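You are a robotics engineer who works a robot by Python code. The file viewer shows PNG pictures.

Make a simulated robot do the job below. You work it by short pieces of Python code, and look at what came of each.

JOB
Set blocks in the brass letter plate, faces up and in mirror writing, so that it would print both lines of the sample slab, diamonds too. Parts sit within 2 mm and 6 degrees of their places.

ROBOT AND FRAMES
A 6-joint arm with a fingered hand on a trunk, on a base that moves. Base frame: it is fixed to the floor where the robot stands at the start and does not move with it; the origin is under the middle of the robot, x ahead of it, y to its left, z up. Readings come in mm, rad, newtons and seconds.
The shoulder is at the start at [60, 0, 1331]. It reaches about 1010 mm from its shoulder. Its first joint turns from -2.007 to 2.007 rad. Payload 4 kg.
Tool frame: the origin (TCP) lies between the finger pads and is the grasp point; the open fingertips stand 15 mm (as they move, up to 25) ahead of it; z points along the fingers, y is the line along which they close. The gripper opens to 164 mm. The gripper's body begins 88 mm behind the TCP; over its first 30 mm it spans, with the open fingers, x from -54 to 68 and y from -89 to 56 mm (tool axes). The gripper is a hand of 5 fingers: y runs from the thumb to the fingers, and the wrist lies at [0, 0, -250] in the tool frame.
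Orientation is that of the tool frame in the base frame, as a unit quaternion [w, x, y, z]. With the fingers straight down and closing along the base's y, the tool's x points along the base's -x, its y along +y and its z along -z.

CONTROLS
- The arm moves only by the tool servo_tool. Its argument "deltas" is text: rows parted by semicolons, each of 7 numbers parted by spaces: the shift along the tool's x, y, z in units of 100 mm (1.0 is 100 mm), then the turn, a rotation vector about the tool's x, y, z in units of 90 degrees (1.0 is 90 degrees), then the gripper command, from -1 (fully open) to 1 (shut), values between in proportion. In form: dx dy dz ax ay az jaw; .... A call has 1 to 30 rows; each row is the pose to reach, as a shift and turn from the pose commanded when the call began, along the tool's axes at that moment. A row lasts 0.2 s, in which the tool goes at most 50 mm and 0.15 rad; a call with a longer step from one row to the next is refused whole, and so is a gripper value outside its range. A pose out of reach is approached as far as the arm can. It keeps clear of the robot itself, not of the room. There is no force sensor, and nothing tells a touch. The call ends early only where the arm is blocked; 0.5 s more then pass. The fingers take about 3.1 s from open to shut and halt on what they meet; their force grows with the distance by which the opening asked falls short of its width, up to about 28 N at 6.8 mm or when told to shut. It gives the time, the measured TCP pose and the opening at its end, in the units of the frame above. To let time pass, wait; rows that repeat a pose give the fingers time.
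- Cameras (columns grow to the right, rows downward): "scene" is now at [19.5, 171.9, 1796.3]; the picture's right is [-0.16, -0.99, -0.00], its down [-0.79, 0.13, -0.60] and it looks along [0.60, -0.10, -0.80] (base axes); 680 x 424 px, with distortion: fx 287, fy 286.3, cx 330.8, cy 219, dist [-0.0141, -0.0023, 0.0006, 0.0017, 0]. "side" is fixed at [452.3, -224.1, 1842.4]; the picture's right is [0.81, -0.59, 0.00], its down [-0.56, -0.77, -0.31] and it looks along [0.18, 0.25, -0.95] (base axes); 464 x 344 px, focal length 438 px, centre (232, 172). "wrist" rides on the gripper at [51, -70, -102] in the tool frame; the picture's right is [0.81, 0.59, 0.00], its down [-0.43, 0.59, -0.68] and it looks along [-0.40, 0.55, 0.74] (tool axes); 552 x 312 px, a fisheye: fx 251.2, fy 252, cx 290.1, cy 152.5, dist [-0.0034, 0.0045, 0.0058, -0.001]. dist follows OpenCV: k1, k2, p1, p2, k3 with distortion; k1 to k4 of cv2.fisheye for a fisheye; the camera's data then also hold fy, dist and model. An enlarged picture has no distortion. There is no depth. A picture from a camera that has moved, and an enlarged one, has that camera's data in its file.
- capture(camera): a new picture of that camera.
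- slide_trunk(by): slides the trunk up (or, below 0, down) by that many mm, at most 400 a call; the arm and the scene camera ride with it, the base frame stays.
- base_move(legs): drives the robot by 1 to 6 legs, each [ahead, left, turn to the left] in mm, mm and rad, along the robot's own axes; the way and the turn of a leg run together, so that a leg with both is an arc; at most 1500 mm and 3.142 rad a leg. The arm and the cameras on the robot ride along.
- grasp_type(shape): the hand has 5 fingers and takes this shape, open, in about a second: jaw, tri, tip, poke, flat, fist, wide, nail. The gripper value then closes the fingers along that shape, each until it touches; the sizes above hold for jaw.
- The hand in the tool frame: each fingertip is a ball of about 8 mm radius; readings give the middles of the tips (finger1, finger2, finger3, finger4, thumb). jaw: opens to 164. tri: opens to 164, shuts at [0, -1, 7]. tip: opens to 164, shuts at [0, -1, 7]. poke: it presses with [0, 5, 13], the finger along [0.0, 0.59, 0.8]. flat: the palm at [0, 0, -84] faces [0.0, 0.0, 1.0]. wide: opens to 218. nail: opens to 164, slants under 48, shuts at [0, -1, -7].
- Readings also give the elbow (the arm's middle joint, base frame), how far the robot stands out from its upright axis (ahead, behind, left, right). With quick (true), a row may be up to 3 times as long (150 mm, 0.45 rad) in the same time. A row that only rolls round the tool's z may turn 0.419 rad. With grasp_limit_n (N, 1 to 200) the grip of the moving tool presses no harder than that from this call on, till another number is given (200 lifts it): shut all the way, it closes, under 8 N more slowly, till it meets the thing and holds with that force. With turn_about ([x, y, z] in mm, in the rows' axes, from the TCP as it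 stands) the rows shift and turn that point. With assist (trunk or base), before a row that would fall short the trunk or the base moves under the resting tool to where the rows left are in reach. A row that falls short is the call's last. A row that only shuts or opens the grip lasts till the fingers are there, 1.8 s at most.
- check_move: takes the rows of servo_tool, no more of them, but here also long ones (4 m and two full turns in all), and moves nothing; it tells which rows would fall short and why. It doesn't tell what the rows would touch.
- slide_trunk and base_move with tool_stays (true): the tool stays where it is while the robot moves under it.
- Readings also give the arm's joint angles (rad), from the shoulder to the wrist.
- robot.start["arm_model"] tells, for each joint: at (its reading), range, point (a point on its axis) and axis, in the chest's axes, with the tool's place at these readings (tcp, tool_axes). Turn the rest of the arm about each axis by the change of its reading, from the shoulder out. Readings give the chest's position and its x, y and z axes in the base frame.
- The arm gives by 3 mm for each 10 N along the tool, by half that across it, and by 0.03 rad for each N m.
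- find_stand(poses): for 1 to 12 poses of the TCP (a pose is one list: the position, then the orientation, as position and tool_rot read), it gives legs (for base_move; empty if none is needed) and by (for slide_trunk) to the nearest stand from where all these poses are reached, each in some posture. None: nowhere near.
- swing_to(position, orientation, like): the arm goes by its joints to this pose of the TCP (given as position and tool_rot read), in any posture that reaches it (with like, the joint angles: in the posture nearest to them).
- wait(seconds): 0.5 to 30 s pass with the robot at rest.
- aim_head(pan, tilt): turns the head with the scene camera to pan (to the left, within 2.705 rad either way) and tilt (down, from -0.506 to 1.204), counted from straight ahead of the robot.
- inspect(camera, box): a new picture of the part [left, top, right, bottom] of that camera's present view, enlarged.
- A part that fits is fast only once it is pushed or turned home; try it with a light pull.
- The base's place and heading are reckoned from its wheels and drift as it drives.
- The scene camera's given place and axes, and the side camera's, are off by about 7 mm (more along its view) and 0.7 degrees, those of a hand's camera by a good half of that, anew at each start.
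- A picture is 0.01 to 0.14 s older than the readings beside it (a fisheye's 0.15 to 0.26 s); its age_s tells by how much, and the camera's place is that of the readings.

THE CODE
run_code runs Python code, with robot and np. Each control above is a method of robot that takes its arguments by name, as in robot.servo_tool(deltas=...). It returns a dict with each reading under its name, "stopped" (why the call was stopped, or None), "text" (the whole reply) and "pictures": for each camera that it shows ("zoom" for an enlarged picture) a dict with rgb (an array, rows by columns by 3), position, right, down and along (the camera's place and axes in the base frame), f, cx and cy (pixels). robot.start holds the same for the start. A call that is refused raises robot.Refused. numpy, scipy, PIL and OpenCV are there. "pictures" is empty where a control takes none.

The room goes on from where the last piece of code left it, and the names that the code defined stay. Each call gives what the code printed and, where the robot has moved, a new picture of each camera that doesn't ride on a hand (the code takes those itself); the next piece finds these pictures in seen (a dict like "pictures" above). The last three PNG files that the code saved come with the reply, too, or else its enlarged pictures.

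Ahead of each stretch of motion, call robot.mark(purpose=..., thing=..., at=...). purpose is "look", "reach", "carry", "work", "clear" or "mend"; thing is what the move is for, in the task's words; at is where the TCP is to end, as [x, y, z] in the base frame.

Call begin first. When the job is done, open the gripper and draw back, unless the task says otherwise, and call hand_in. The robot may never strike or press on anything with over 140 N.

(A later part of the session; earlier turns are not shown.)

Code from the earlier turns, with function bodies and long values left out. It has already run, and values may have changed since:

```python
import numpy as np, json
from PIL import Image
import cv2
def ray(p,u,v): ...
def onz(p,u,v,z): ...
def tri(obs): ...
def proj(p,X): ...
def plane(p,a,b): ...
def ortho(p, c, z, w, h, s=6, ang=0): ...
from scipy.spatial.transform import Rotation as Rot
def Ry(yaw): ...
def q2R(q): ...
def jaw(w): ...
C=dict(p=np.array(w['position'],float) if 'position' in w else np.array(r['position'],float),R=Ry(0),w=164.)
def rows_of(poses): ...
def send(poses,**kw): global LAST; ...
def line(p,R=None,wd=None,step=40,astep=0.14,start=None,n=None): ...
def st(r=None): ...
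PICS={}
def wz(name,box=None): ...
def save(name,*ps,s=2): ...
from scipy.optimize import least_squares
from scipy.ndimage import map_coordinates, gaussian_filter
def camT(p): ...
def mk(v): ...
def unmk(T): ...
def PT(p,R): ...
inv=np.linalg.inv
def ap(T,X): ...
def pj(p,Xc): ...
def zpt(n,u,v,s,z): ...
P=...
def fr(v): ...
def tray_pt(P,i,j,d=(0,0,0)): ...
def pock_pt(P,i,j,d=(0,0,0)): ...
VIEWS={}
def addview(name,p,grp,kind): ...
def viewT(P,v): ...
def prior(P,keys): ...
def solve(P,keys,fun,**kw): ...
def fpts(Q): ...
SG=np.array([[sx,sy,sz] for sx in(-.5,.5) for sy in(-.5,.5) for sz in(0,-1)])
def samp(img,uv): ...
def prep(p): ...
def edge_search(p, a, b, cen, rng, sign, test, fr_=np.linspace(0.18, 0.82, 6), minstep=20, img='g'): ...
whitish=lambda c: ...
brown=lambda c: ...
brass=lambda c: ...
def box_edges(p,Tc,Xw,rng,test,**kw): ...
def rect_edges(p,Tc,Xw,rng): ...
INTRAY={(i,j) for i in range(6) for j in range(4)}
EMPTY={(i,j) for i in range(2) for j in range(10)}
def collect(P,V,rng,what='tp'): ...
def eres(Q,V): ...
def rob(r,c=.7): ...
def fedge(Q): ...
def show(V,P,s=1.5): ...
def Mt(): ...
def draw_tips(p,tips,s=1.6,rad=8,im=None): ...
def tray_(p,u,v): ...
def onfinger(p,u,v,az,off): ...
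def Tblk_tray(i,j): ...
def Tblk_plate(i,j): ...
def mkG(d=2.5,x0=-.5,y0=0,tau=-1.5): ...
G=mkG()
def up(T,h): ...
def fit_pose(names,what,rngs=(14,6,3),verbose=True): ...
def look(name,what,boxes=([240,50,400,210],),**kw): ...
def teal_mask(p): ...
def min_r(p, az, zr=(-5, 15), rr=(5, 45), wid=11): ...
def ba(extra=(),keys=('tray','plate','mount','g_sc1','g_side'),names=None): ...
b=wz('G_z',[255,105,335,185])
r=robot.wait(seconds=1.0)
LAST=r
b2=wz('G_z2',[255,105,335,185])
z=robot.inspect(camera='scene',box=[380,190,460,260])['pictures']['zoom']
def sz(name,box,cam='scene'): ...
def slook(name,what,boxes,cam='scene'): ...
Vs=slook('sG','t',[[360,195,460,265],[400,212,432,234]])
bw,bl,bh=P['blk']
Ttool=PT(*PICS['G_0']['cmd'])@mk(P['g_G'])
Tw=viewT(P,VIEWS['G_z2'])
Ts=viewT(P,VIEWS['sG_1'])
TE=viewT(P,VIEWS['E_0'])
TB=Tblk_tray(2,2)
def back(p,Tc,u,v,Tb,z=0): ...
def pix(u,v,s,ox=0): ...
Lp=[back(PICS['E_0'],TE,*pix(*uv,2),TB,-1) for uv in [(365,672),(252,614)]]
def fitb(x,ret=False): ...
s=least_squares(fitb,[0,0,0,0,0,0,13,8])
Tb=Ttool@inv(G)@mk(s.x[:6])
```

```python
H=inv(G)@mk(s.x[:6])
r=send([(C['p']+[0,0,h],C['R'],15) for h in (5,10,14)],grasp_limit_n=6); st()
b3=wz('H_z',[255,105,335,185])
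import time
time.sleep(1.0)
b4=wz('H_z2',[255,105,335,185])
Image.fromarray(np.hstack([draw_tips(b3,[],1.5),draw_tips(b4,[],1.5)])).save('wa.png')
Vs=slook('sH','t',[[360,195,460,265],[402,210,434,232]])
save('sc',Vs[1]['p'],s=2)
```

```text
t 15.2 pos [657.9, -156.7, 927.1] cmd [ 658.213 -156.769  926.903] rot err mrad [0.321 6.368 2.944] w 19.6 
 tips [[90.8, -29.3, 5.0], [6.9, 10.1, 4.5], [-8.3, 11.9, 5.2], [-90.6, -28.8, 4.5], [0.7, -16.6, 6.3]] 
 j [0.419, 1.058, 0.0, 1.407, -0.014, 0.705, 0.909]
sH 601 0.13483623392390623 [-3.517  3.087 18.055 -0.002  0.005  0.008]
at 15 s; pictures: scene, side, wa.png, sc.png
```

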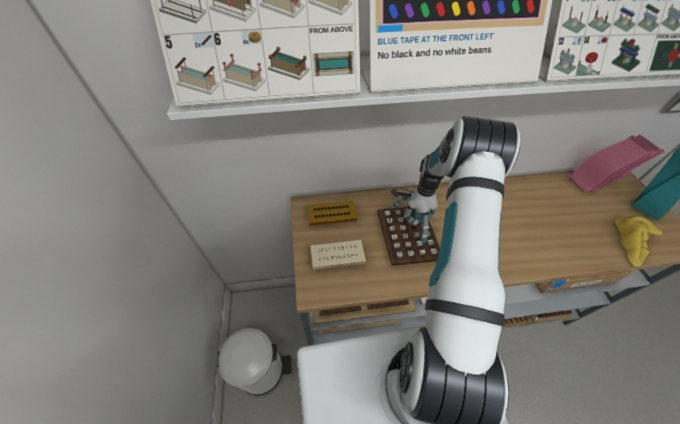

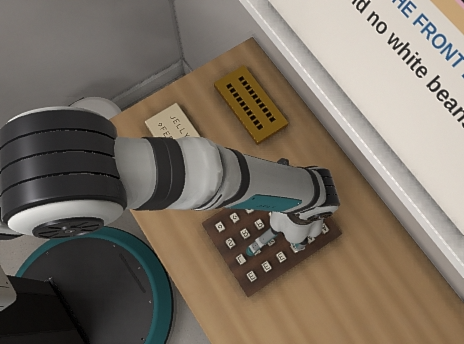

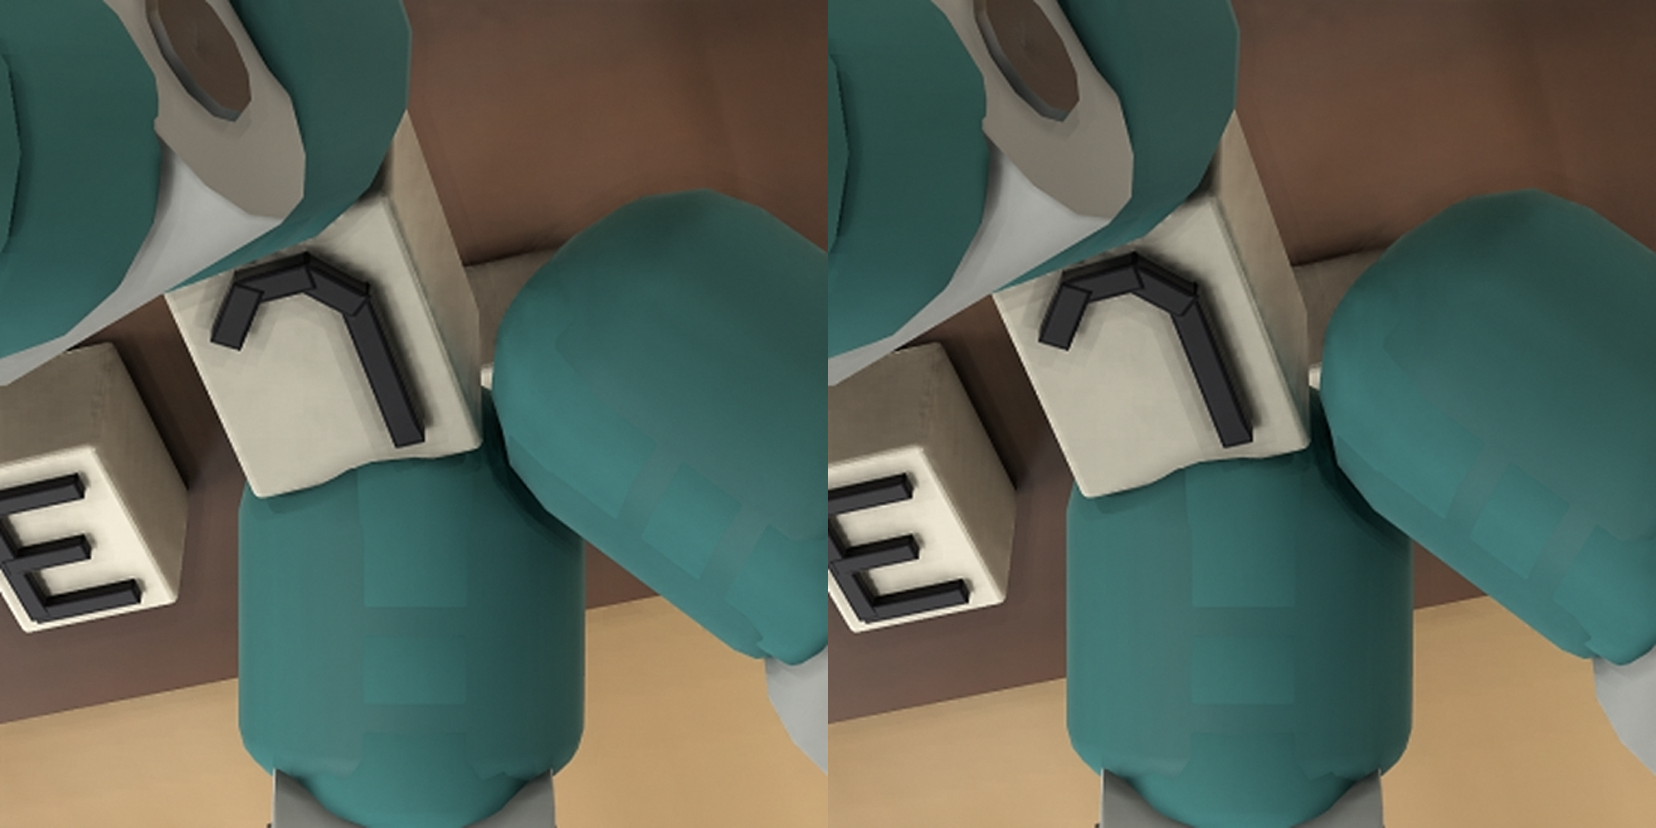

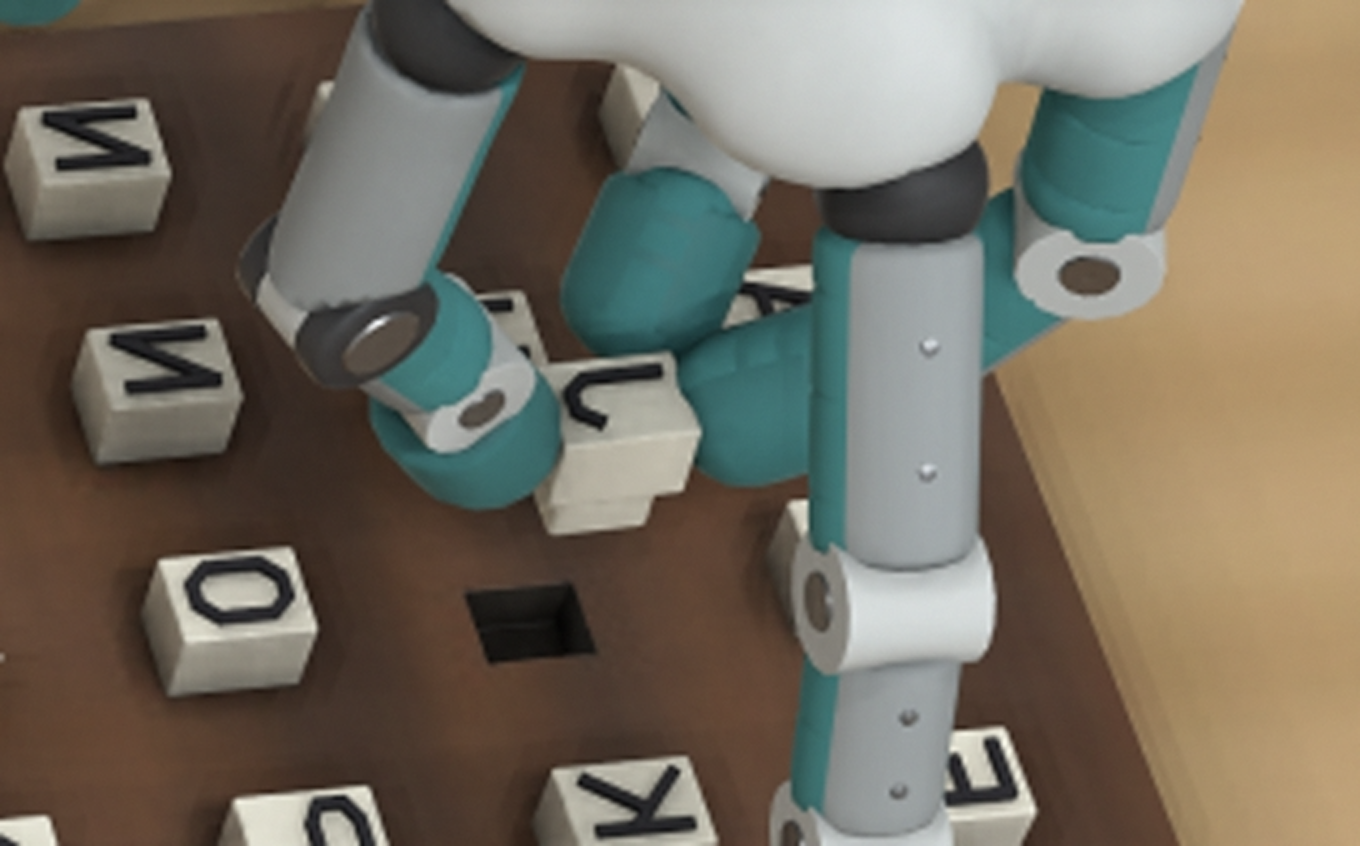

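```python
PEG=np.array([10.,13.,9.])
def masks(p):
    if 'teal' not in p:
        prep(p); R_,G_,B_=p['ch']
        p['teal']=cv2.dilate(((G_-R_>9)&(B_-R_>4)).astype(np.uint8),np.ones((5,5),np.uint8))>0
    return p
def backm(p,Tcb,uv,z):
    d=np.c_[(uv[:,0]+.5-p['cx'])/p['f'],(uv[:,1]+.5-p['cy'])/p['f'],np.ones(len(uv))]@Tcb[:3,:3].T
    return Tcb[:3,3]+d*((z-Tcb[2,3])/d[:,2])[:,None]
def learn(p,Tbc):
    # letter outline points in the block frame; Tbc: block in camera
    masks(p); g=p['g']; Tcb=inv(Tbc)
    gx=cv2.Sobel(g,cv2.CV_32F,1,0)/8; gy=cv2.Sobel(g,cv2.CV_32F,0,1)/8
    E=cv2.Canny(np.clip(g,0,255).astype(np.uint8),90,200); v,u=np.nonzero(E); uv=np.c_[u,v].astype(float)
    n=np.c_[gx[v,u],gy[v,u]]; n/=np.linalg.norm(n,axis=1,keepdims=True)+1e-9
    X=backm(p,Tcb,uv,-.5)
    ok=(abs(X[:,0])<bw/2-.5)&(abs(X[:,1])<bl/2-.5)&(samp(g,uv-2.5*n)<80)&(samp(g,uv+3*n)>115)&~p['teal'][v,u]
    uv,n=uv[ok],n[ok]
    s=np.arange(-3,3.01,.25); pr=samp(g,uv[:,None]+s[None,:,None]*n[:,None]); d=pr[:,8:]-pr[:,:-8]
    w=np.clip(d-.5*d.max(1,keepdims=True),0,None); uv=uv+n*((w@s[4:-4])/w.sum(1))[:,None]
    X0=backm(p,Tcb,uv,0); X1=backm(p,Tcb,uv+n,0); tg=backm(p,Tcb,uv+np.c_[-n[:,1],n[:,0]],0)-X0
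    tg/=np.linalg.norm(tg,axis=1,keepdims=True); N=np.c_[tg[:,1],-tg[:,0],0*tg[:,0]]; N*=np.sign(((X1-X0)*N).sum(1))[:,None]
    z=np.where(N@Tcb[:3,3]>0,0,-1.)
    X=backm(p,Tcb,uv,z); k=np.arange(len(X))[::max(1,len(X)//260)]
    return dict(X=X[k],N=N[k],T=tg[k])
def box_pts(Tbc,peg=False):
    c=inv(Tbc)[:3,3]; X=[];N=[];Tg=[];K=[]
    for half,z0,z1 in [((bw/2,bl/2),0,bh)]+([((PEG[0]/2,PEG[1]/2),bh,bh+PEG[2])] if peg else []):
        lo=np.array([-half[0],-half[1],z0]);hi=np.array([half[0],half[1],z1])
        for ax in range(3):
            a,b=[k for k in range(3) if k!=ax]
            for sa in(-1,1):
                for sb in(-1,1):
                    q=lo.copy(); q[a]=hi[a] if sa>0 else lo[a]; q[b]=hi[b] if sb>0 else lo[b]
                    va=(c[a]-q[a])*sa>0; vb=(c[b]-q[b])*sb>0
                    if va==vb: continue
                    if z0>0 and ax!=2 and q[2]==z0: continue
                    for f in np.linspace(.1,.9,14):
                        x=q.copy();x[ax]=lo[ax]+f*(hi[ax]-lo[ax])
                        if z0>0:
                            y=x+(c-x)*(bh-x[2])/(c[2]-x[2])
                            if abs(y[0])<bw/2+.5 and abs(y[1])<bl/2+.5: continue
                        n=np.zeros(3);n[a]=sa;n[b]=sb;t=np.zeros(3);t[ax]=1
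                        X.append(x);N.append(n/2**.5);Tg.append(t);K.append(z0>0)
    return dict(X=np.array(X),N=np.array(N),T=np.array(Tg))
def match(p,Tbc,M,rng,letter):
    masks(p); g=p['g']; uv=pj(p,ap(Tbc,M['X'])); t=pj(p,ap(Tbc,M['X']+.1*M['T']))-uv; t/=np.linalg.norm(t,axis=1,keepdims=True)
    n=np.c_[t[:,1],-t[:,0]]; n*=np.sign(((pj(p,ap(Tbc,M['X']+.1*M['N']))-uv)*n).sum(1))[:,None]
    s=np.arange(-rng-2,rng+2.01,.25); pr=np.mean([samp(g,uv[:,None]+k*t[:,None]+s[None,:,None]*n[:,None]) for k in(-1,0,1)],0)
    d=(pr[:,8:]-pr[:,:-8])*(1 if letter else -1); ss=s[4:-4]; k=(d*(1-.3*abs(ss)/(rng+1))).argmax(1); m=d[np.arange(len(k)),k]
    w=np.clip(d-.5*m[:,None],0,None)*(abs(np.arange(len(ss))[None]-k[:,None])<=4); e=uv+n*((w@ss)/(w.sum(1)+1e-9))[:,None]
    ok=(m>(35 if letter else 14))&(k>2)&(k<len(ss)-3)&(e>6).all(1)&(e<np.array(g.shape[::-1])-7).all(1)
    tl=p['teal'].astype(np.float32)
    if letter: ok&=(samp(g,e-2.5*n)<85)&(samp(g,e+3*n)>95)&(samp(tl,e)<.3)
    else: ok&=(samp(tl,e-6*n)<.3)&(samp(g,e-3*n)>70)
    return M['X'][ok],e[ok],n[ok]
def coarse(p,Tbc,L,span=45):
    masks(p); R_,G_,B_=p['ch']; g=p['g']; dark=((g<80)&(abs(R_-B_)<14)&~p['teal']).astype(np.float32); br=((g>120)&~p['teal']).astype(np.float32)
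    dark=gaussian_filter(dark,1.5);br=gaussian_filter(br,1.5); best=(-1,)
    sh=np.stack(np.meshgrid(*[np.arange(-span,span+1,2)]*2),-1).reshape(-1,1,2)
    for yaw in np.radians([-12,-8,-4,0,4,8,12]):
        T=Tbc@mk([0,0,0,0,0,yaw]); a=pj(p,ap(T,(L['X']-.4*L['N'])[::3]));b=pj(p,ap(T,(L['X']+.5*L['N'])[::3]))
        sc=(samp(dark,a+sh)*samp(br,b+sh)).mean(1); k=sc.argmax()
        if sc[k]>best[0]:
            T=T.copy();T[:2,3]+=sh[k,0]*T[2,3]/p['f'];best=(sc[k],T)
    return best
def track(p,Tbc0,L,extra=(),sig=(3,3,3,.12,.12,.12),docoarse=True):
    T=coarse(p,Tbc0,L)[1] if docoarse else Tbc0
    for rng in (6,4,3,2,2):
        obs=[(p,np.eye(4),*match(p,T,L,rng,True)),(p,np.eye(4),*match(p,T,box_pts(T),rng,False))]
        for q,Tq in extra: obs.append((q,Tq,*match(q,Tq@T,box_pts(Tq@T,True),rng,False)))
        def f(x):
            T2=T@mk(x)
            return np.r_[np.concatenate([rob(((pj(q,ap(Tq@T2,X))-e)*n).sum(1),max(.5,rng/4)) for q,Tq,X,e,n in obs]),unmk(inv(Tbc0)@T2)/sig]
        s=least_squares(f,np.zeros(6),x_scale=[1,1,1,.05,.05,.05]); T=T@mk(s.x)
    sd=np.sqrt(np.diag(np.linalg.inv(s.jac.T@s.jac)))
    return T,dict(n=[len(o[2]) for o in obs],med=round(float(np.median(abs(s.fun))),2),sd=np.r_[sd[:3],np.degrees(sd[3:])].round(2),obs=obs)
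def drawb(p,Tbc,s=1.5,L=None,im=None,col=(0,255,0)):
    im=cv2.resize(p['rgb'],None,fx=s,fy=s,interpolation=cv2.INTER_CUBIC).copy() if im is None else im
    for X in (SG*[bw,bl,-bh],SG*PEG*[1,1,-1]+[0,0,bh]):
        uv=(pj(p,ap(Tbc,X))+.5)*s-.5
        for a in range(8):
            for b in range(a):
                if np.count_nonzero(SG[a]!=SG[b])==1: cv2.line(im,tuple(int(x) for x in uv[a]*16),tuple(int(x) for x in uv[b]*16),col,1,cv2.LINE_AA,4)
    if L is not None:
        for q in (pj(p,ap(Tbc,L['X']))+.5)*s-.5: cv2.circle(im,tuple(int(x) for x in q*16),12,(255,0,0),-1,cv2.LINE_AA,4)
    return im
def dg(T): v=unmk(T); return np.r_[v[:3],np.degrees(v[3:])].round(2)
L=learn(PICS['E_0'],inv(viewT(P,VIEWS['E_0']))@Tblk_tray(2,2)); print(len(L['X']))
for n in ['F_z','G_z','G_z2','H_z']:
    T,inf=track(PICS[n],inv(Mt())@inv(G),L); print(n,dg(G@Mt()@T),inf['n'],inf['med'],inf['sd'])
Th=look('H','t',([240,50,400,210],[250,0,400,110]))
Tq=inv(viewT(P,VIEWS['sH_1']))@Th@Mt()
T2,inf=track(PICS['H_z'],T,L,extra=[(PICS['sH_1'],Tq)],docoarse=False); print('both',dg(G@Mt()@T2),inf['n'],inf['med'],inf['sd'])
Image.fromarray(drawb(PICS['H_z'],T,2,L)).save('wa.png')
Image.fromarray(drawb(PICS['sH_1'],Tq@T,3)[300:1000,600:1400]).save('sc.png')
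```

```text
231
F_z [-0.43  2.17 -3.31  5.31  0.85  0.04] [110, 19] 0.09 [0.08 0.21 0.23 0.44 0.18 0.24]
G_z [-1.09  1.73 -2.89  5.24  1.53  4.6 ] [111, 16] 0.08 [0.09 0.28 0.28 0.56 0.25 0.25]
G_z2 [-1.32  1.24 -2.72  4.46  1.47  6.13] [114, 20] 0.09 [0.07 0.24 0.24 0.46 0.18 0.22]
H_z [-0.71 -0.54 -2.21 -1.78 -1.49  0.48] [134, 45] 0.14 [0.06 0.16 0.21 0.25 0.12 0.16]
H n 275 med 0.27 err base [-0.281 -0.087 -0.016] rot mrad [-1.2  3.7  2.2]
both [-0.85 -0.21 -1.77 -1.96 -1.36  0.34] [134, 47, 75] 0.15 [0.02 0.04 0.06 0.16 0.12 0.14]
at 15 s; pictures: wa.png, sc.png
```

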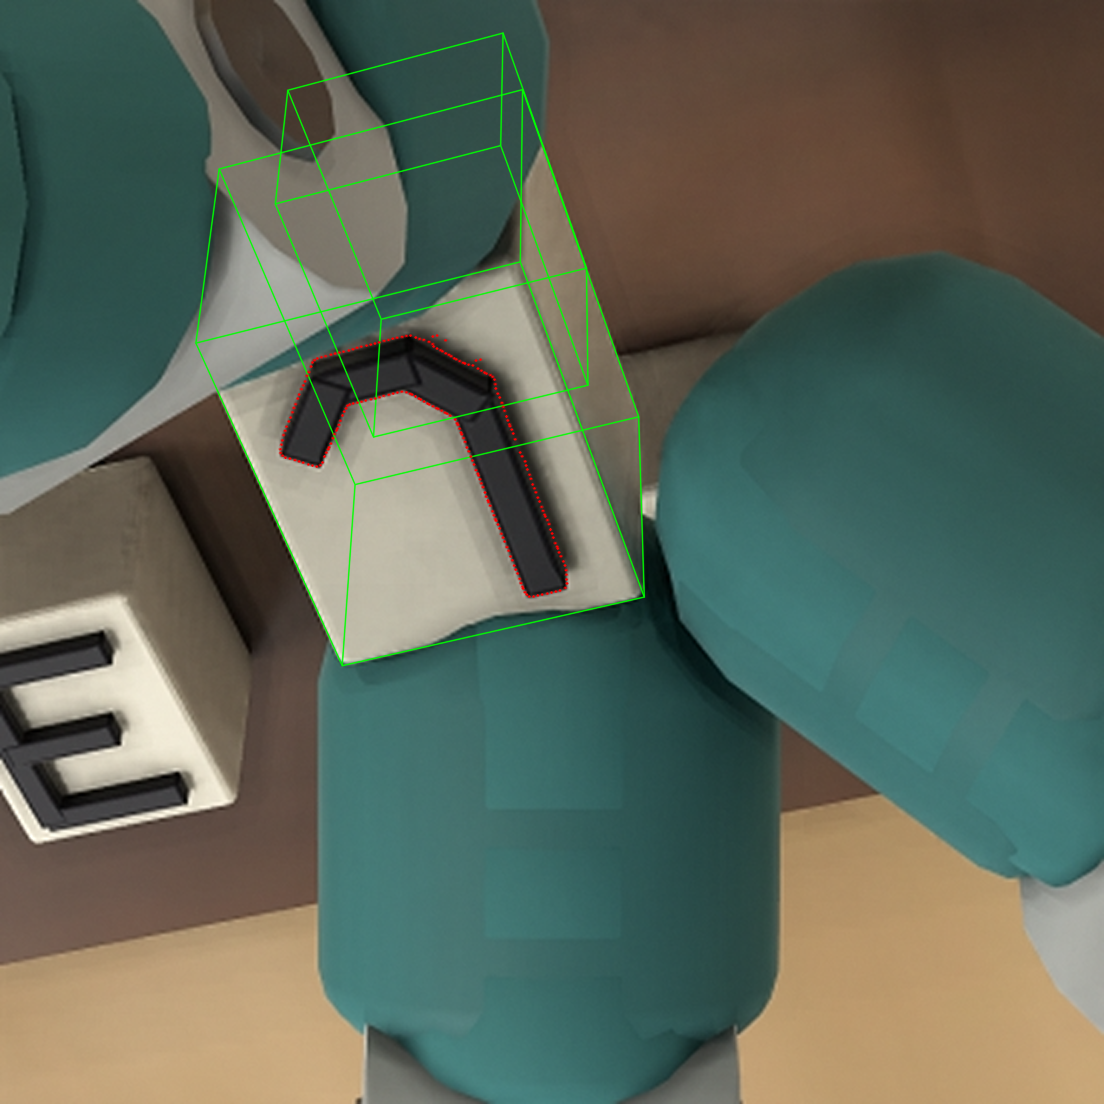

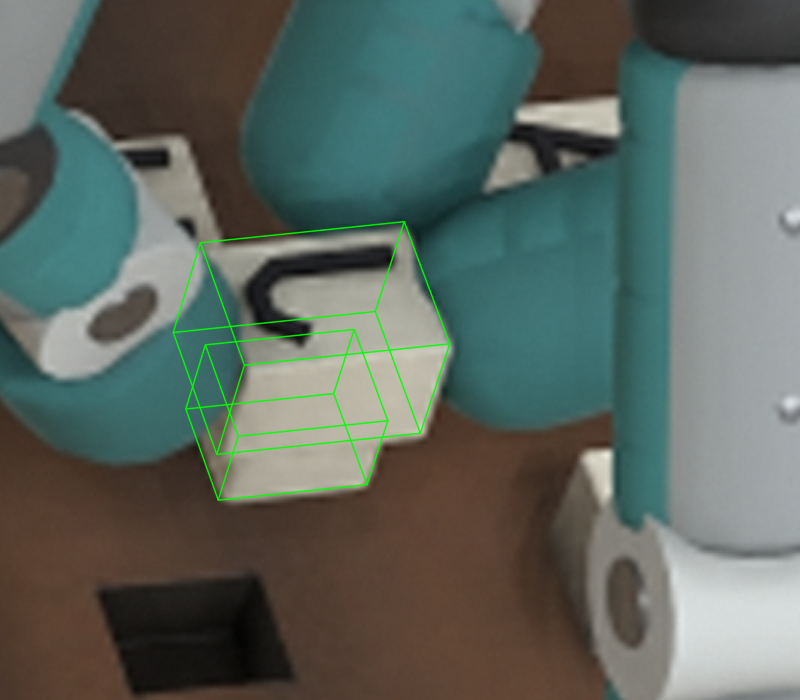

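```python
from scipy.interpolate import splprep, splev
def arc(T1,wd=None,top=None,step=42,astep=.14,r0=12,r1=12,wfrac=(0,1)):
    # rise from the present pose to height top, cross over, sink to T1; corners rounded; turn while crossing
    p0=C['p'].copy();p1=T1[:3,3];R0_=C['R'];rv=Rot.from_matrix(R0_.T@T1[:3,:3]).as_rotvec(); w0=C['w']; wd=w0 if wd is None else wd
    top=max(p0[2],p1[2]) if top is None else top
    D=np.linalg.norm((p1-p0)[:2]); n=int(np.ceil(max(D/step,np.linalg.norm(rv)/astep,1)))
    wts=np.r_[.45,np.ones(max(n-1,0)),.55]; t=np.cumsum(wts)/wts.sum()
    out=[]
    def P_(f,z):
        g=np.clip((f-wfrac[0])/(wfrac[1]-wfrac[0]),0,1)
        return (np.r_[(p0+(p1-p0)*f)[:2],z],R0_@Rot.from_rotvec(rv*f).as_matrix(),w0+(wd-w0)*g)
    if top-p0[2]>14: out.append(P_(0,top-10))
    for k,f in enumerate(t):
        z=top
        if k==len(t)-1: z=max(p1[2],top-6)
        out.append(P_(f,z))
    if top-6>p1[2]+.5:
        h=top-6-p1[2]
        if h>10: out.append(P_(1,p1[2]+.35*h))
        out.append(P_(1,p1[2]))
    return out
H=Mt()@T2; LET=L
Tt=up(Tblk_plate(0,0),PEG[2]+4)@inv(H)
print(robot.check_move(deltas=rows_of([(Tt[:3,3],Tt[:3,:3],15)]))['text'])
robot.mark(purpose='carry',thing='J block',at=(Tblk_plate(0,0)@inv(H))[:3,3].round(1).tolist())
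r=send(arc(Tt)); st()
save('wb',wz('I_all'),s=2)
Ta=look('I','p',([240,50,400,210],[300,60,460,220]),rngs=(25,14,6,3))
Image.fromarray(np.hstack([show(VIEWS['I_0'],P),show(VIEWS['I_1'],P)])).save('wa.png')
z=sz('sI',[315,190,375,232]); save('sc',z,s=1.5)
```

```text
every row is in reach
fingertips at the last pose, as now bent (base frame): [[744.0, 157.0, 907.0], [804.0, 88.0, 905.0], [810.0, 73.0, 904.0], [793.0, -16.0, 905.0], [781.0, 74.0, 904.0]]
t 19.3 pos [797.4, 77.3, 909.1] cmd [797.358  77.788 908.384] rot err mrad [ 1.107 -4.143  2.193] w 18.1 
 tips [[88.9, -29.0, 4.8], [6.9, 10.1, 4.5], [-8.9, 12.6, 6.0], [-90.6, -28.8, 4.5], [-0.3, -14.7, 5.0]] 
 j [0.021, 1.335, 0.0, 0.887, 0.002, 0.949, -0.297]
I n 327 med 0.24 err base [ 0.671  0.155 -0.629] rot mrad [ 2.6 -4.6 -0.1]
at 19 s; pictures: scene, side, wb.png, wa.png, sc.png
```

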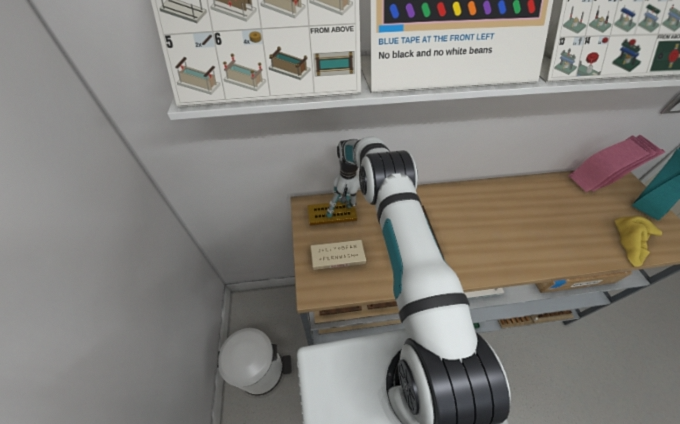

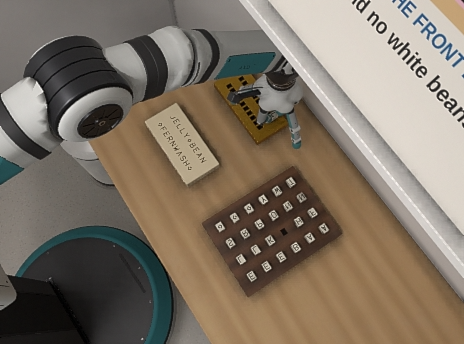

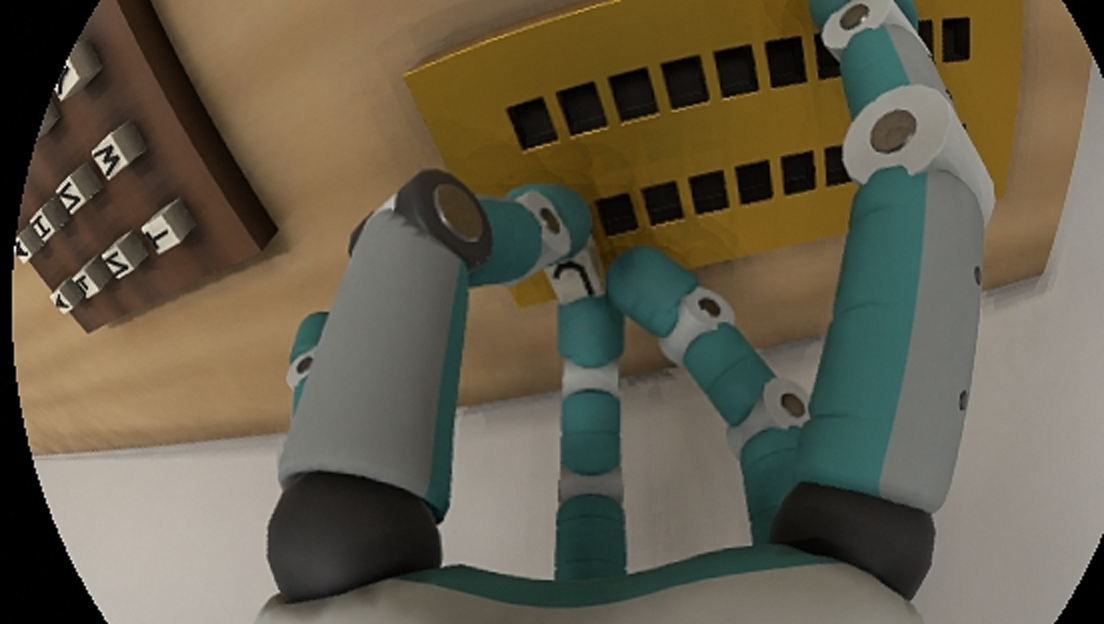

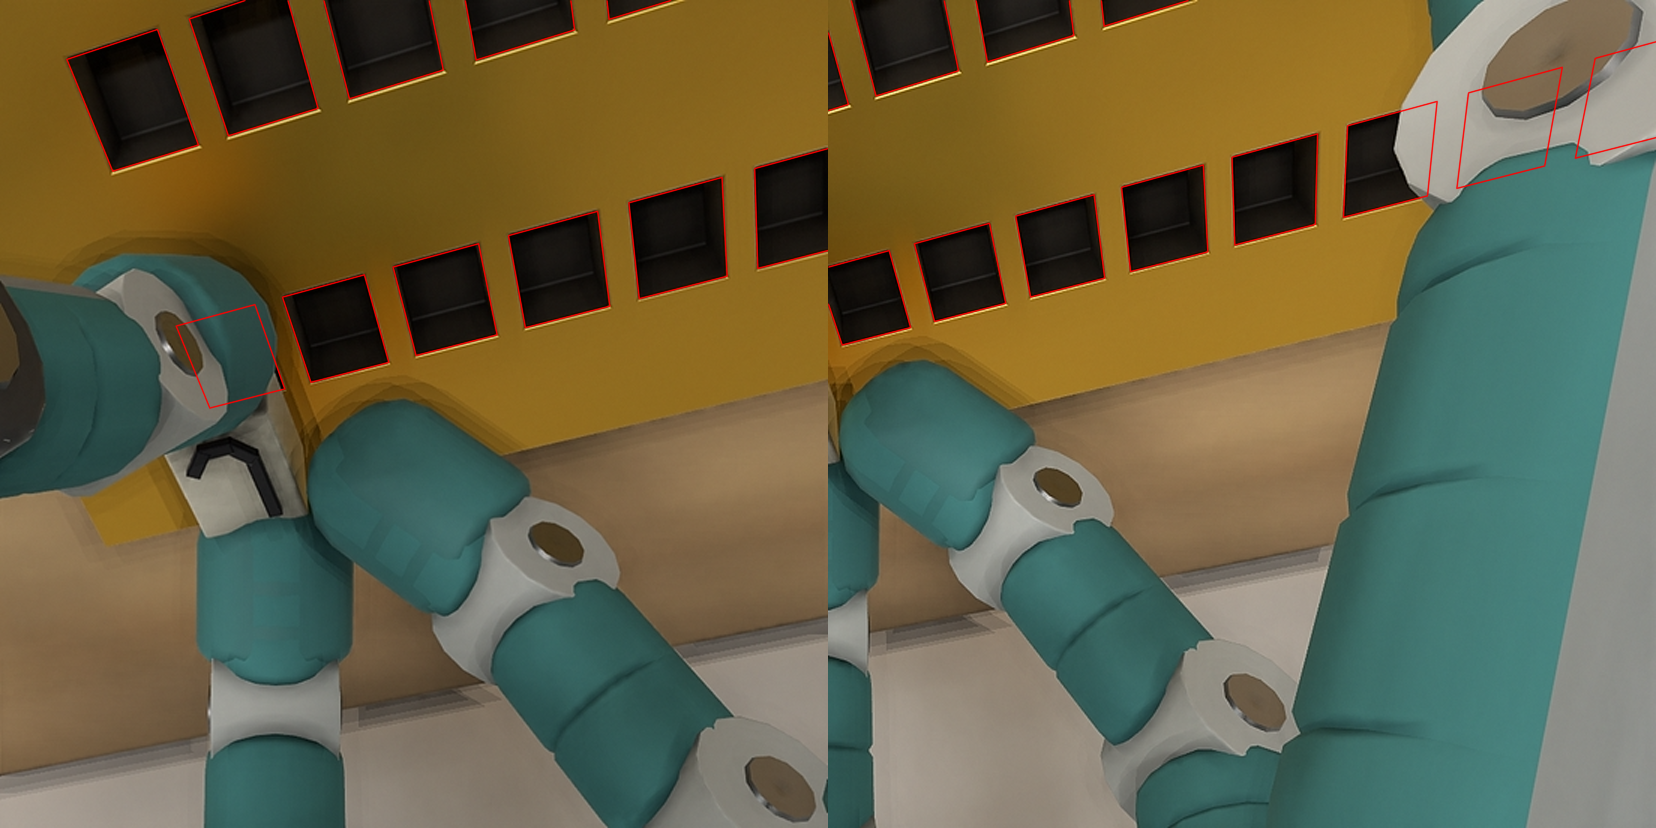

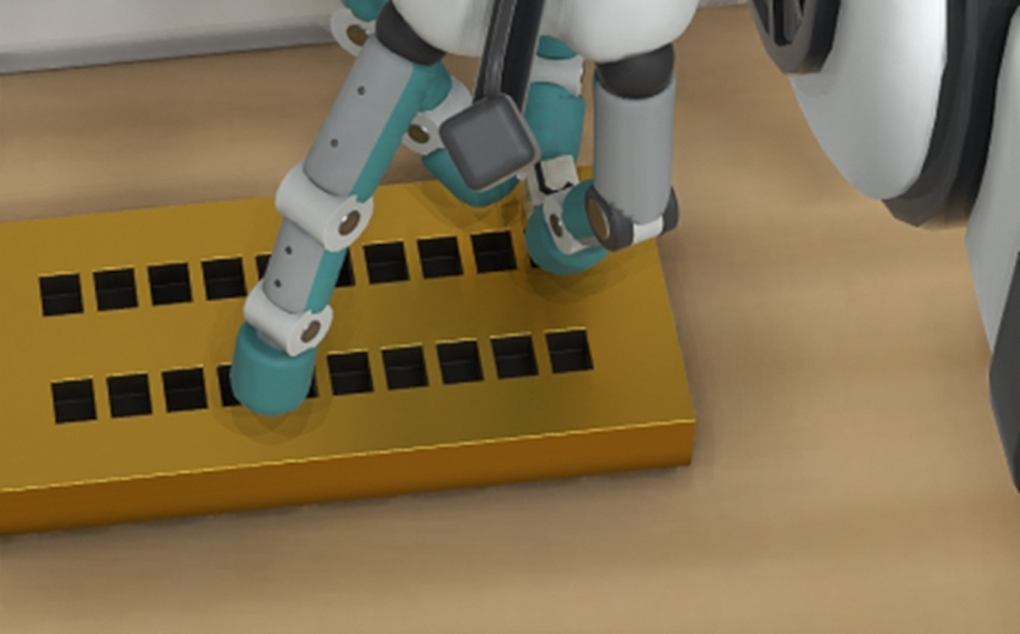

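```python
def rel(name,ij,Ttool,Hprev,Lm,show_=False):
    z=wz(name+'_z',[255,105,335,185])
    T,inf=track(z,inv(Mt())@Hprev,Lm,sig=(1,1,1,.06,.06,.06)); Hn=Mt()@T
    E=inv(Tblk_plate(*ij))@Ttool@Hn; tip=ap(E,[0,0,bh+PEG[2]])
    print(name,'in hand',dg(G@Hn),inf['n'],inf['med'],'| block vs seat',dg(E),'peg tip',tip[:2].round(2))
    return Hn,E,z,T
H1,E,z,T=rel('I',(0,0),Ta,H,LET)
Image.fromarray(drawb(z,T,1.5,LET)).save('wa.png')
for n in list(VIEWS):
    if VIEWS[n].get('skip') or n=='G_z2': VIEWS.pop(n)
P0=dict(P)
s=ba(extra=('pk',))
Ta=PT(*PICS['I_0']['cmd'])@mk(P['g_I'])
H1,E,z,T=rel('I',(0,0),Ta,H,LET)
```

```text
I in hand [-0.38  0.63 -1.67  4.86 -1.78  0.67] [99, 45] 0.09 | block vs seat [  0.67   1.5  -12.23   6.56  -0.28   0.24] peg tip [ 0.57 -0.94]
tray [ 634.591 -134.399  887.619  -64.158]
plate [781.783 138.314 880.547 -45.738]
mount [-2.906  0.613 -1.419 -8.278 -4.237 -7.266]
g_sc1 [-3.662  4.161 18.648 -0.247  4.648  8.491]
g_side [2.942 2.122 4.126 1.996 3.952 2.632]
g_A [-0.063 -0.547  0.085 -0.933  3.677  2.29 ]
g_B [ 0.412 -0.041  0.639  2.89   1.332  0.676]
g_C [0.58  0.09  0.057 0.294 2.016 0.973]
g_D [-0.824 -0.238 -0.796 -0.987 -5.326 -1.605]
g_E [-0.406  0.083 -0.859  0.555 -1.604 -0.807]
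g_F [ 0.231 -0.056  0.075  0.075 -1.238 -0.819]
g_G [ 0.154  0.161  0.178  0.418 -1.999 -1.577]
g_H [-0.265 -0.083  0.032  0.188 -2.241 -1.391]
g_I [ 0.077  0.517  0.503 -3.322  1.586  1.114]
pk [13.812 10.916]
I in hand [-0.4   0.8  -1.93  4.91 -1.84  0.63] [91, 45] 0.09 | block vs seat [  0.7    1.52 -12.33   6.72  -0.35   0.28] peg tip [ 0.58 -0.98]
at 19 s; pictures: wa.png
```

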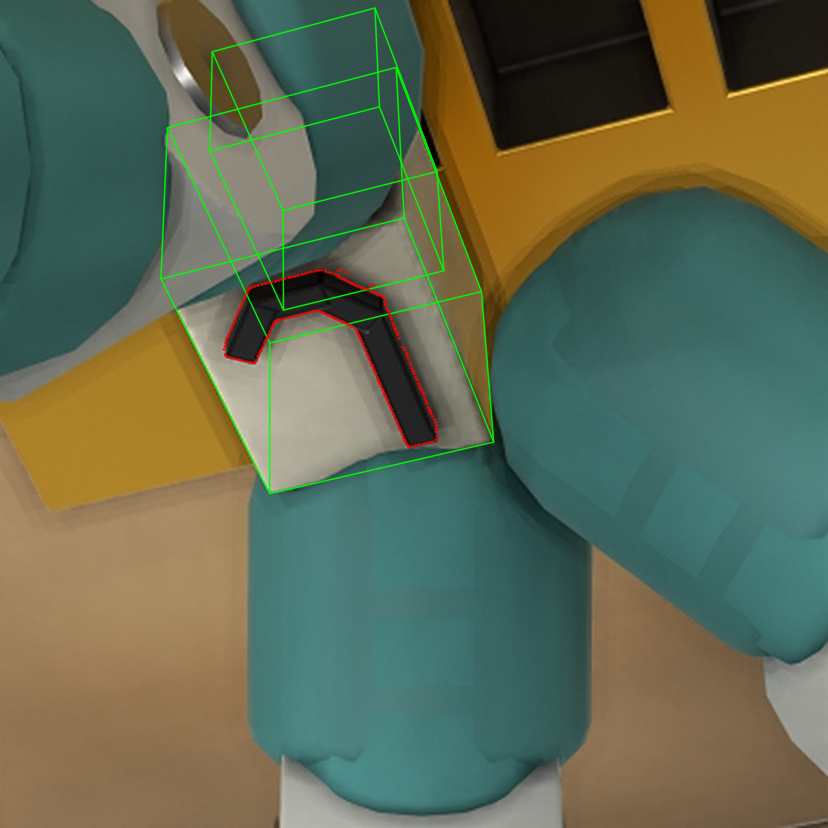

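```python
def corr(Ttool,Hn,ij,h,fr_=1.0):
    # commanded pose that puts the block h above its seat, given the measured tool pose for the present command
    Tw=up(Tblk_plate(*ij),h)@inv(Hn)
    D=PT(C['p'],C['R'])
    R=Tw[:3,:3]@Ttool[:3,:3].T@C['R']
    return PT(C['p']+Tw[:3,3]-Ttool[:3,3],R)
Tc=corr(Ta,H1,(0,0),PEG[2]+1.5)
r=send(line(Tc[:3,3],Tc[:3,:3],n=2)); st()
Ta=look('J','p',([240,50,400,210],[290,0,440,130]),rngs=(20,10,5,3))
H2,E,z,T=rel('J',(0,0),Ta,H1,LET)
Image.fromarray(drawb(z,T,1.5,LET)).save('wa.png')
```

```text
t 20.4 pos [795.2, 77.8, 907.8] cmd [795.478  77.151 906.484] rot err mrad [-1.702  4.456 -2.331] w 18.7 
 tips [[88.9, -29.0, 4.8], [6.9, 10.1, 4.5], [-8.9, 12.6, 6.0], [-90.6, -28.8, 4.5], [-0.3, -14.7, 5.0]] 
 j [0.021, 1.243, 0.0, 1.086, 0.003, 0.731, -0.298]
J n 433 med 0.16 err base [-0.274 -0.817  0.222] rot mrad [ 2.6  0.1 -4.6]
J in hand [-0.2   0.9  -1.82  4.24 -1.51 -0.76] [137, 47] 0.11 | block vs seat [ -0.86  -0.61 -11.15  -0.53   0.27  -1.18] peg tip [-0.75 -0.41]
at 20 s; pictures: scene, side, wa.png
```

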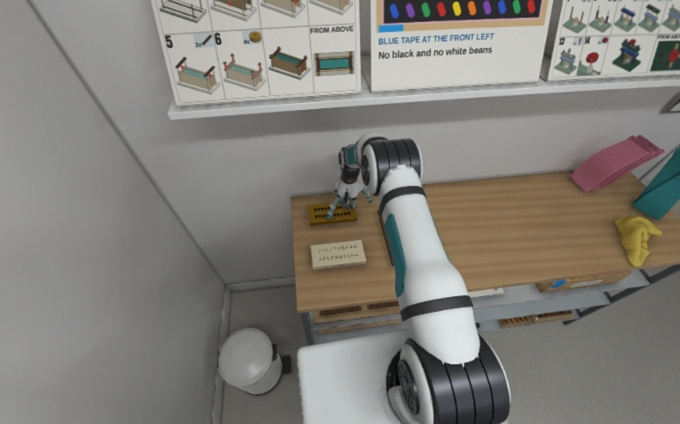

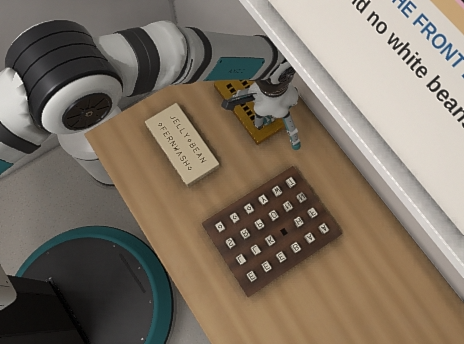

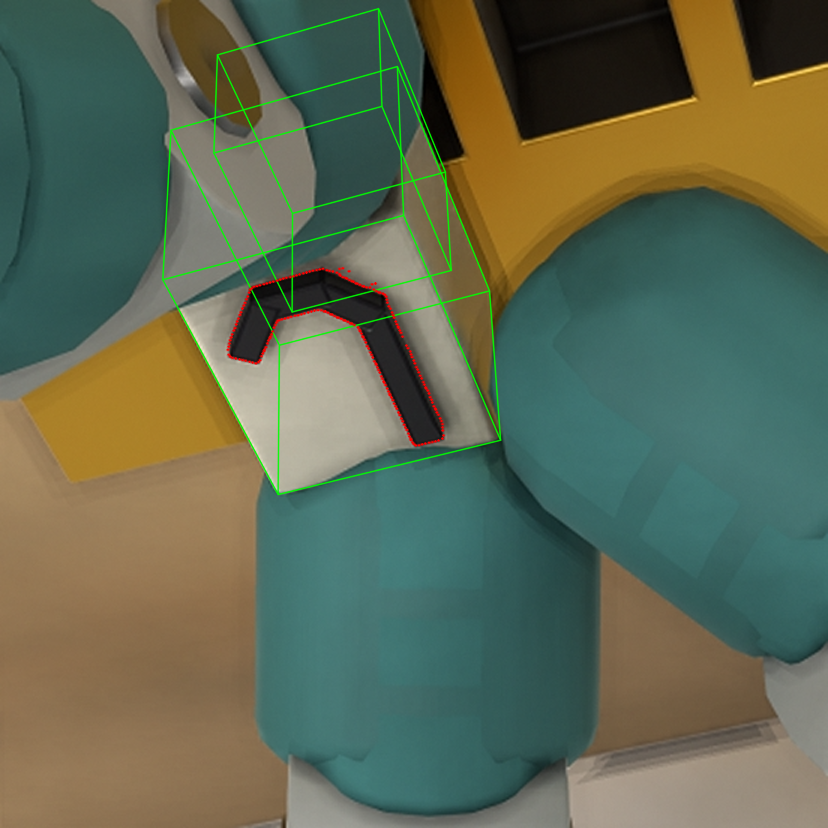

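```python
def corr_tip(Ttool,Hn,ij,h):
    return corr(Ttool,Hn,ij,h)
T1=corr(Ta,H2,(0,0),PEG[2]+1.2); T2_=corr(Ta,H2,(0,0),PEG[2]-2)
r=send([(T1[:3,3],T1[:3,:3],15),(T1[:3,3]+[0,0,-1],T1[:3,:3],15),(T2_[:3,3],T2_[:3,:3],15)]); st()
Ta=look('K','p',([240,50,400,210],[290,0,440,130]),rngs=(14,8,5,3))
H3,E,z,T=rel('K',(0,0),Ta,H2,LET)
Image.fromarray(drawb(z,T,1.5,LET)).save('wa.png')
```

```text
t 21.4 pos [795.7, 78.2, 903.0] cmd [796.257  78.01  902.316] rot err mrad [ 4.716  6.54  -0.574] w 19.2 
 tips [[88.9, -29.0, 4.8], [6.9, 10.1, 4.5], [-9.5, 12.3, 6.2], [-90.6, -28.8, 4.5], [-0.2, -15.7, 4.6]] 
 j [0.019, 1.26, 0.0, 1.061, 0.002, 0.749, -0.278]
K n 434 med 0.15 err base [-0.714 -0.051  0.526] rot mrad [ 6.2  2.1 -1.6]
K in hand [-0.26  0.29 -2.22  0.87 -2.35 -1.32] [139, 51] 0.14 | block vs seat [ 0.69 -1.11 -7.63 -3.24 -0.67 -0.65] peg tip [0.44 0.11]
at 21 s; pictures: scene, side, wa.png
```

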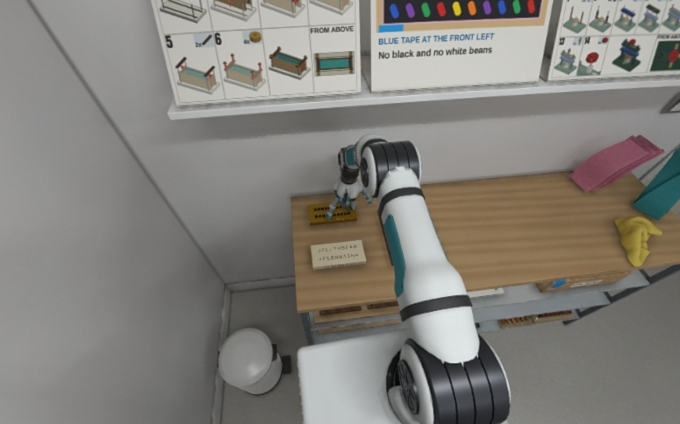

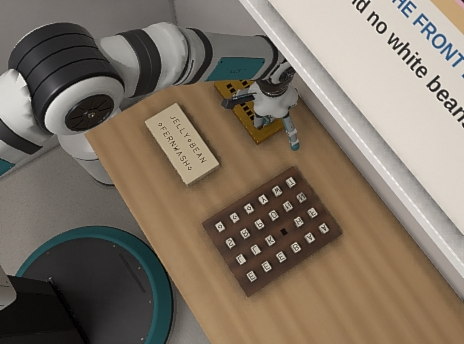

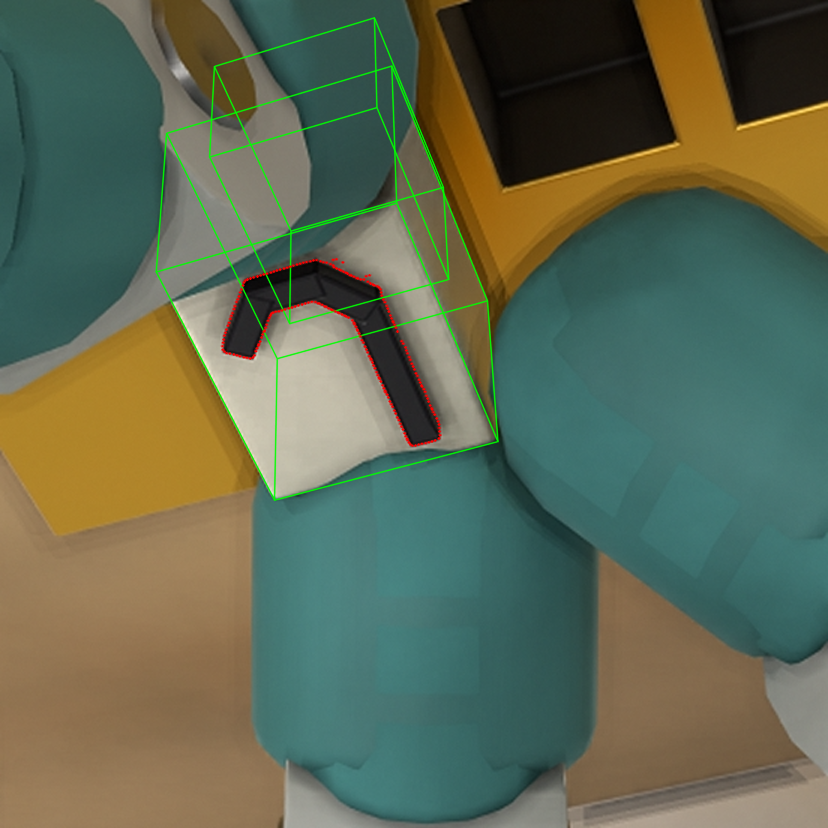

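```python
def shift_cmd(dx,dy,dz):
    # dx, dy in the seat's frame, dz down
    return C['p']+Tblk_plate(0,0)[:3,:3]@np.array([dx,dy,dz])
p1=shift_cmd(-.5,.6,1.5);p2=shift_cmd(-.5,.6,4.5)
r=send([(p1,C['R'],15),(p2,C['R'],15)]); st()
Ta=look('L','p',([240,50,400,210],[290,0,440,130]),rngs=(14,8,5,3))
H4,E,z,T=rel('L',(0,0),Ta,H3,LET)
Image.fromarray(drawb(z,T,1.5,LET)).save('wa.png')
```

```text
t 22.2 pos [796.6, 77.2, 899.7] cmd [796.834  77.483 897.816] rot err mrad [ 4.716  6.54  -0.574] w 19.6 
 tips [[88.9, -29.0, 4.8], [6.9, 10.1, 4.5], [-9.5, 12.3, 6.2], [-90.6, -28.8, 4.5], [-0.6, -16.2, 6.4]] 
 j [0.019, 1.271, 0.0, 1.051, 0.002, 0.749, -0.279]
L n 426 med 0.17 err base [-0.619  0.066  1.249] rot mrad [ 5.7  2.5 -1.6]
L in hand [-0.43  0.03 -2.28  2.3  -1.67 -0.54] [153, 53] 0.11 | block vs seat [ 0.14 -0.68 -3.89 -1.78  0.01  0.08] peg tip [ 0.14 -0.01]
at 22 s; pictures: scene, side, wa.png
```

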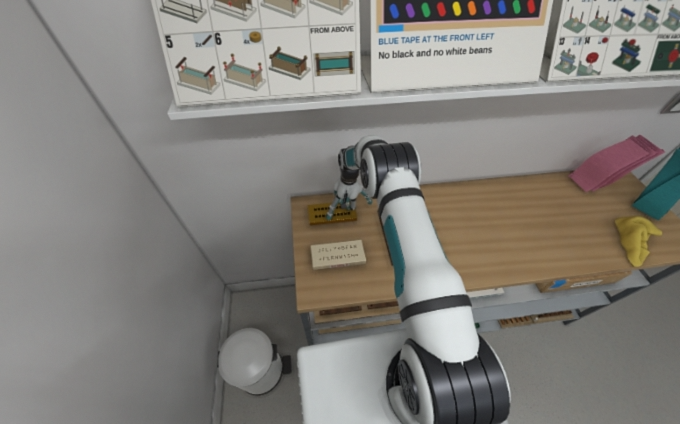

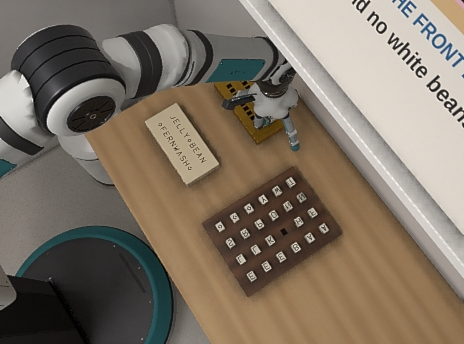

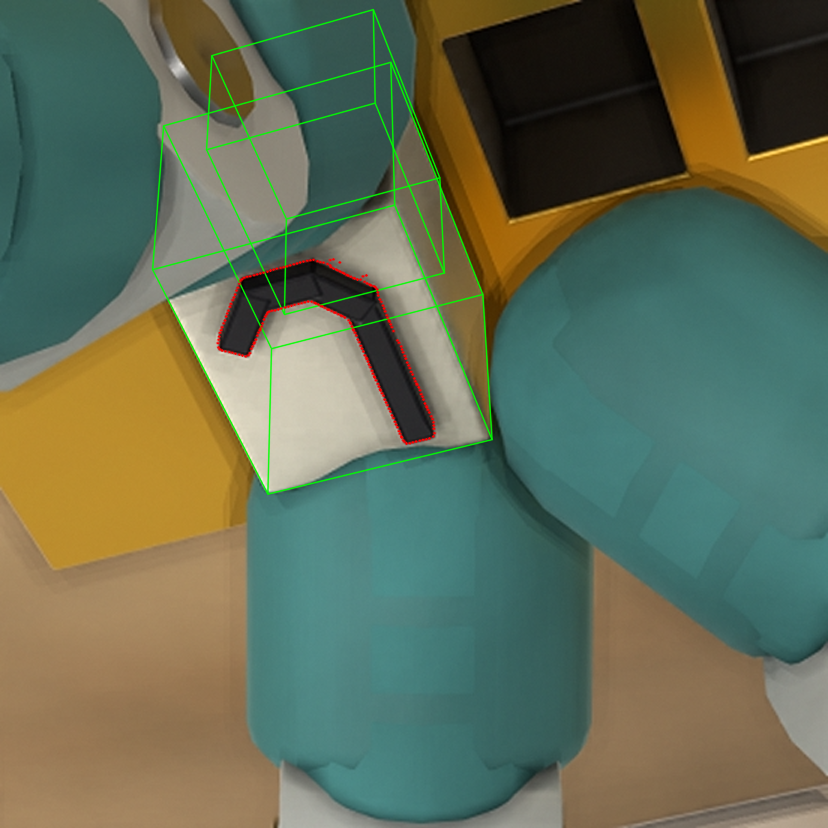

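```python
p2=shift_cmd(0,.3,1.5)
r=send([(p2,C['R'],15)]); 
robot.mark(purpose='clear',thing='J block',at=(p2+[0,0,25]).round(1).tolist())
r=send([(p2,C['R'],24)]); st()
Ta=look('M','p',([240,50,400,210],[290,0,440,130]),rngs=(14,8,5,3))
H5,E,z,T=rel('M',(0,0),Ta,inv(Ta)@Tblk_plate(0,0),LET)
Image.fromarray(drawb(z,T,1.5,LET)).save('wa.png')
z=sz('sI',[315,190,375,232]); save('sc',z,s=1.5)
```

```text
t 23.8 pos [797.9, 76.5, 897.8] cmd [797.133  77.469 896.316] rot err mrad [ 5.124  3.679 -1.773] w 25.1 
 tips [[91.9, -29.2, 3.6], [8.8, 12.4, 4.5], [-10.3, 15.3, 6.4], [-93.3, -29.4, 3.6], [0.7, -18.0, 5.1]] 
 j [0.019, 1.278, 0.0, 1.042, 0.002, 0.75, -0.279]
M n 428 med 0.16 err base [ 0.032 -0.184  0.376] rot mrad [ 6.   2.4 -1.4]
M in hand [-0.83  0.06 -1.86  5.45 -0.96 -0.43] [170, 54] 0.1 | block vs seat [-0.46  0.34 -1.09  1.36  0.76  0.11] peg tip [-0.18 -0.16]
at 24 s; pictures: scene, side, wa.png, sc.png
```

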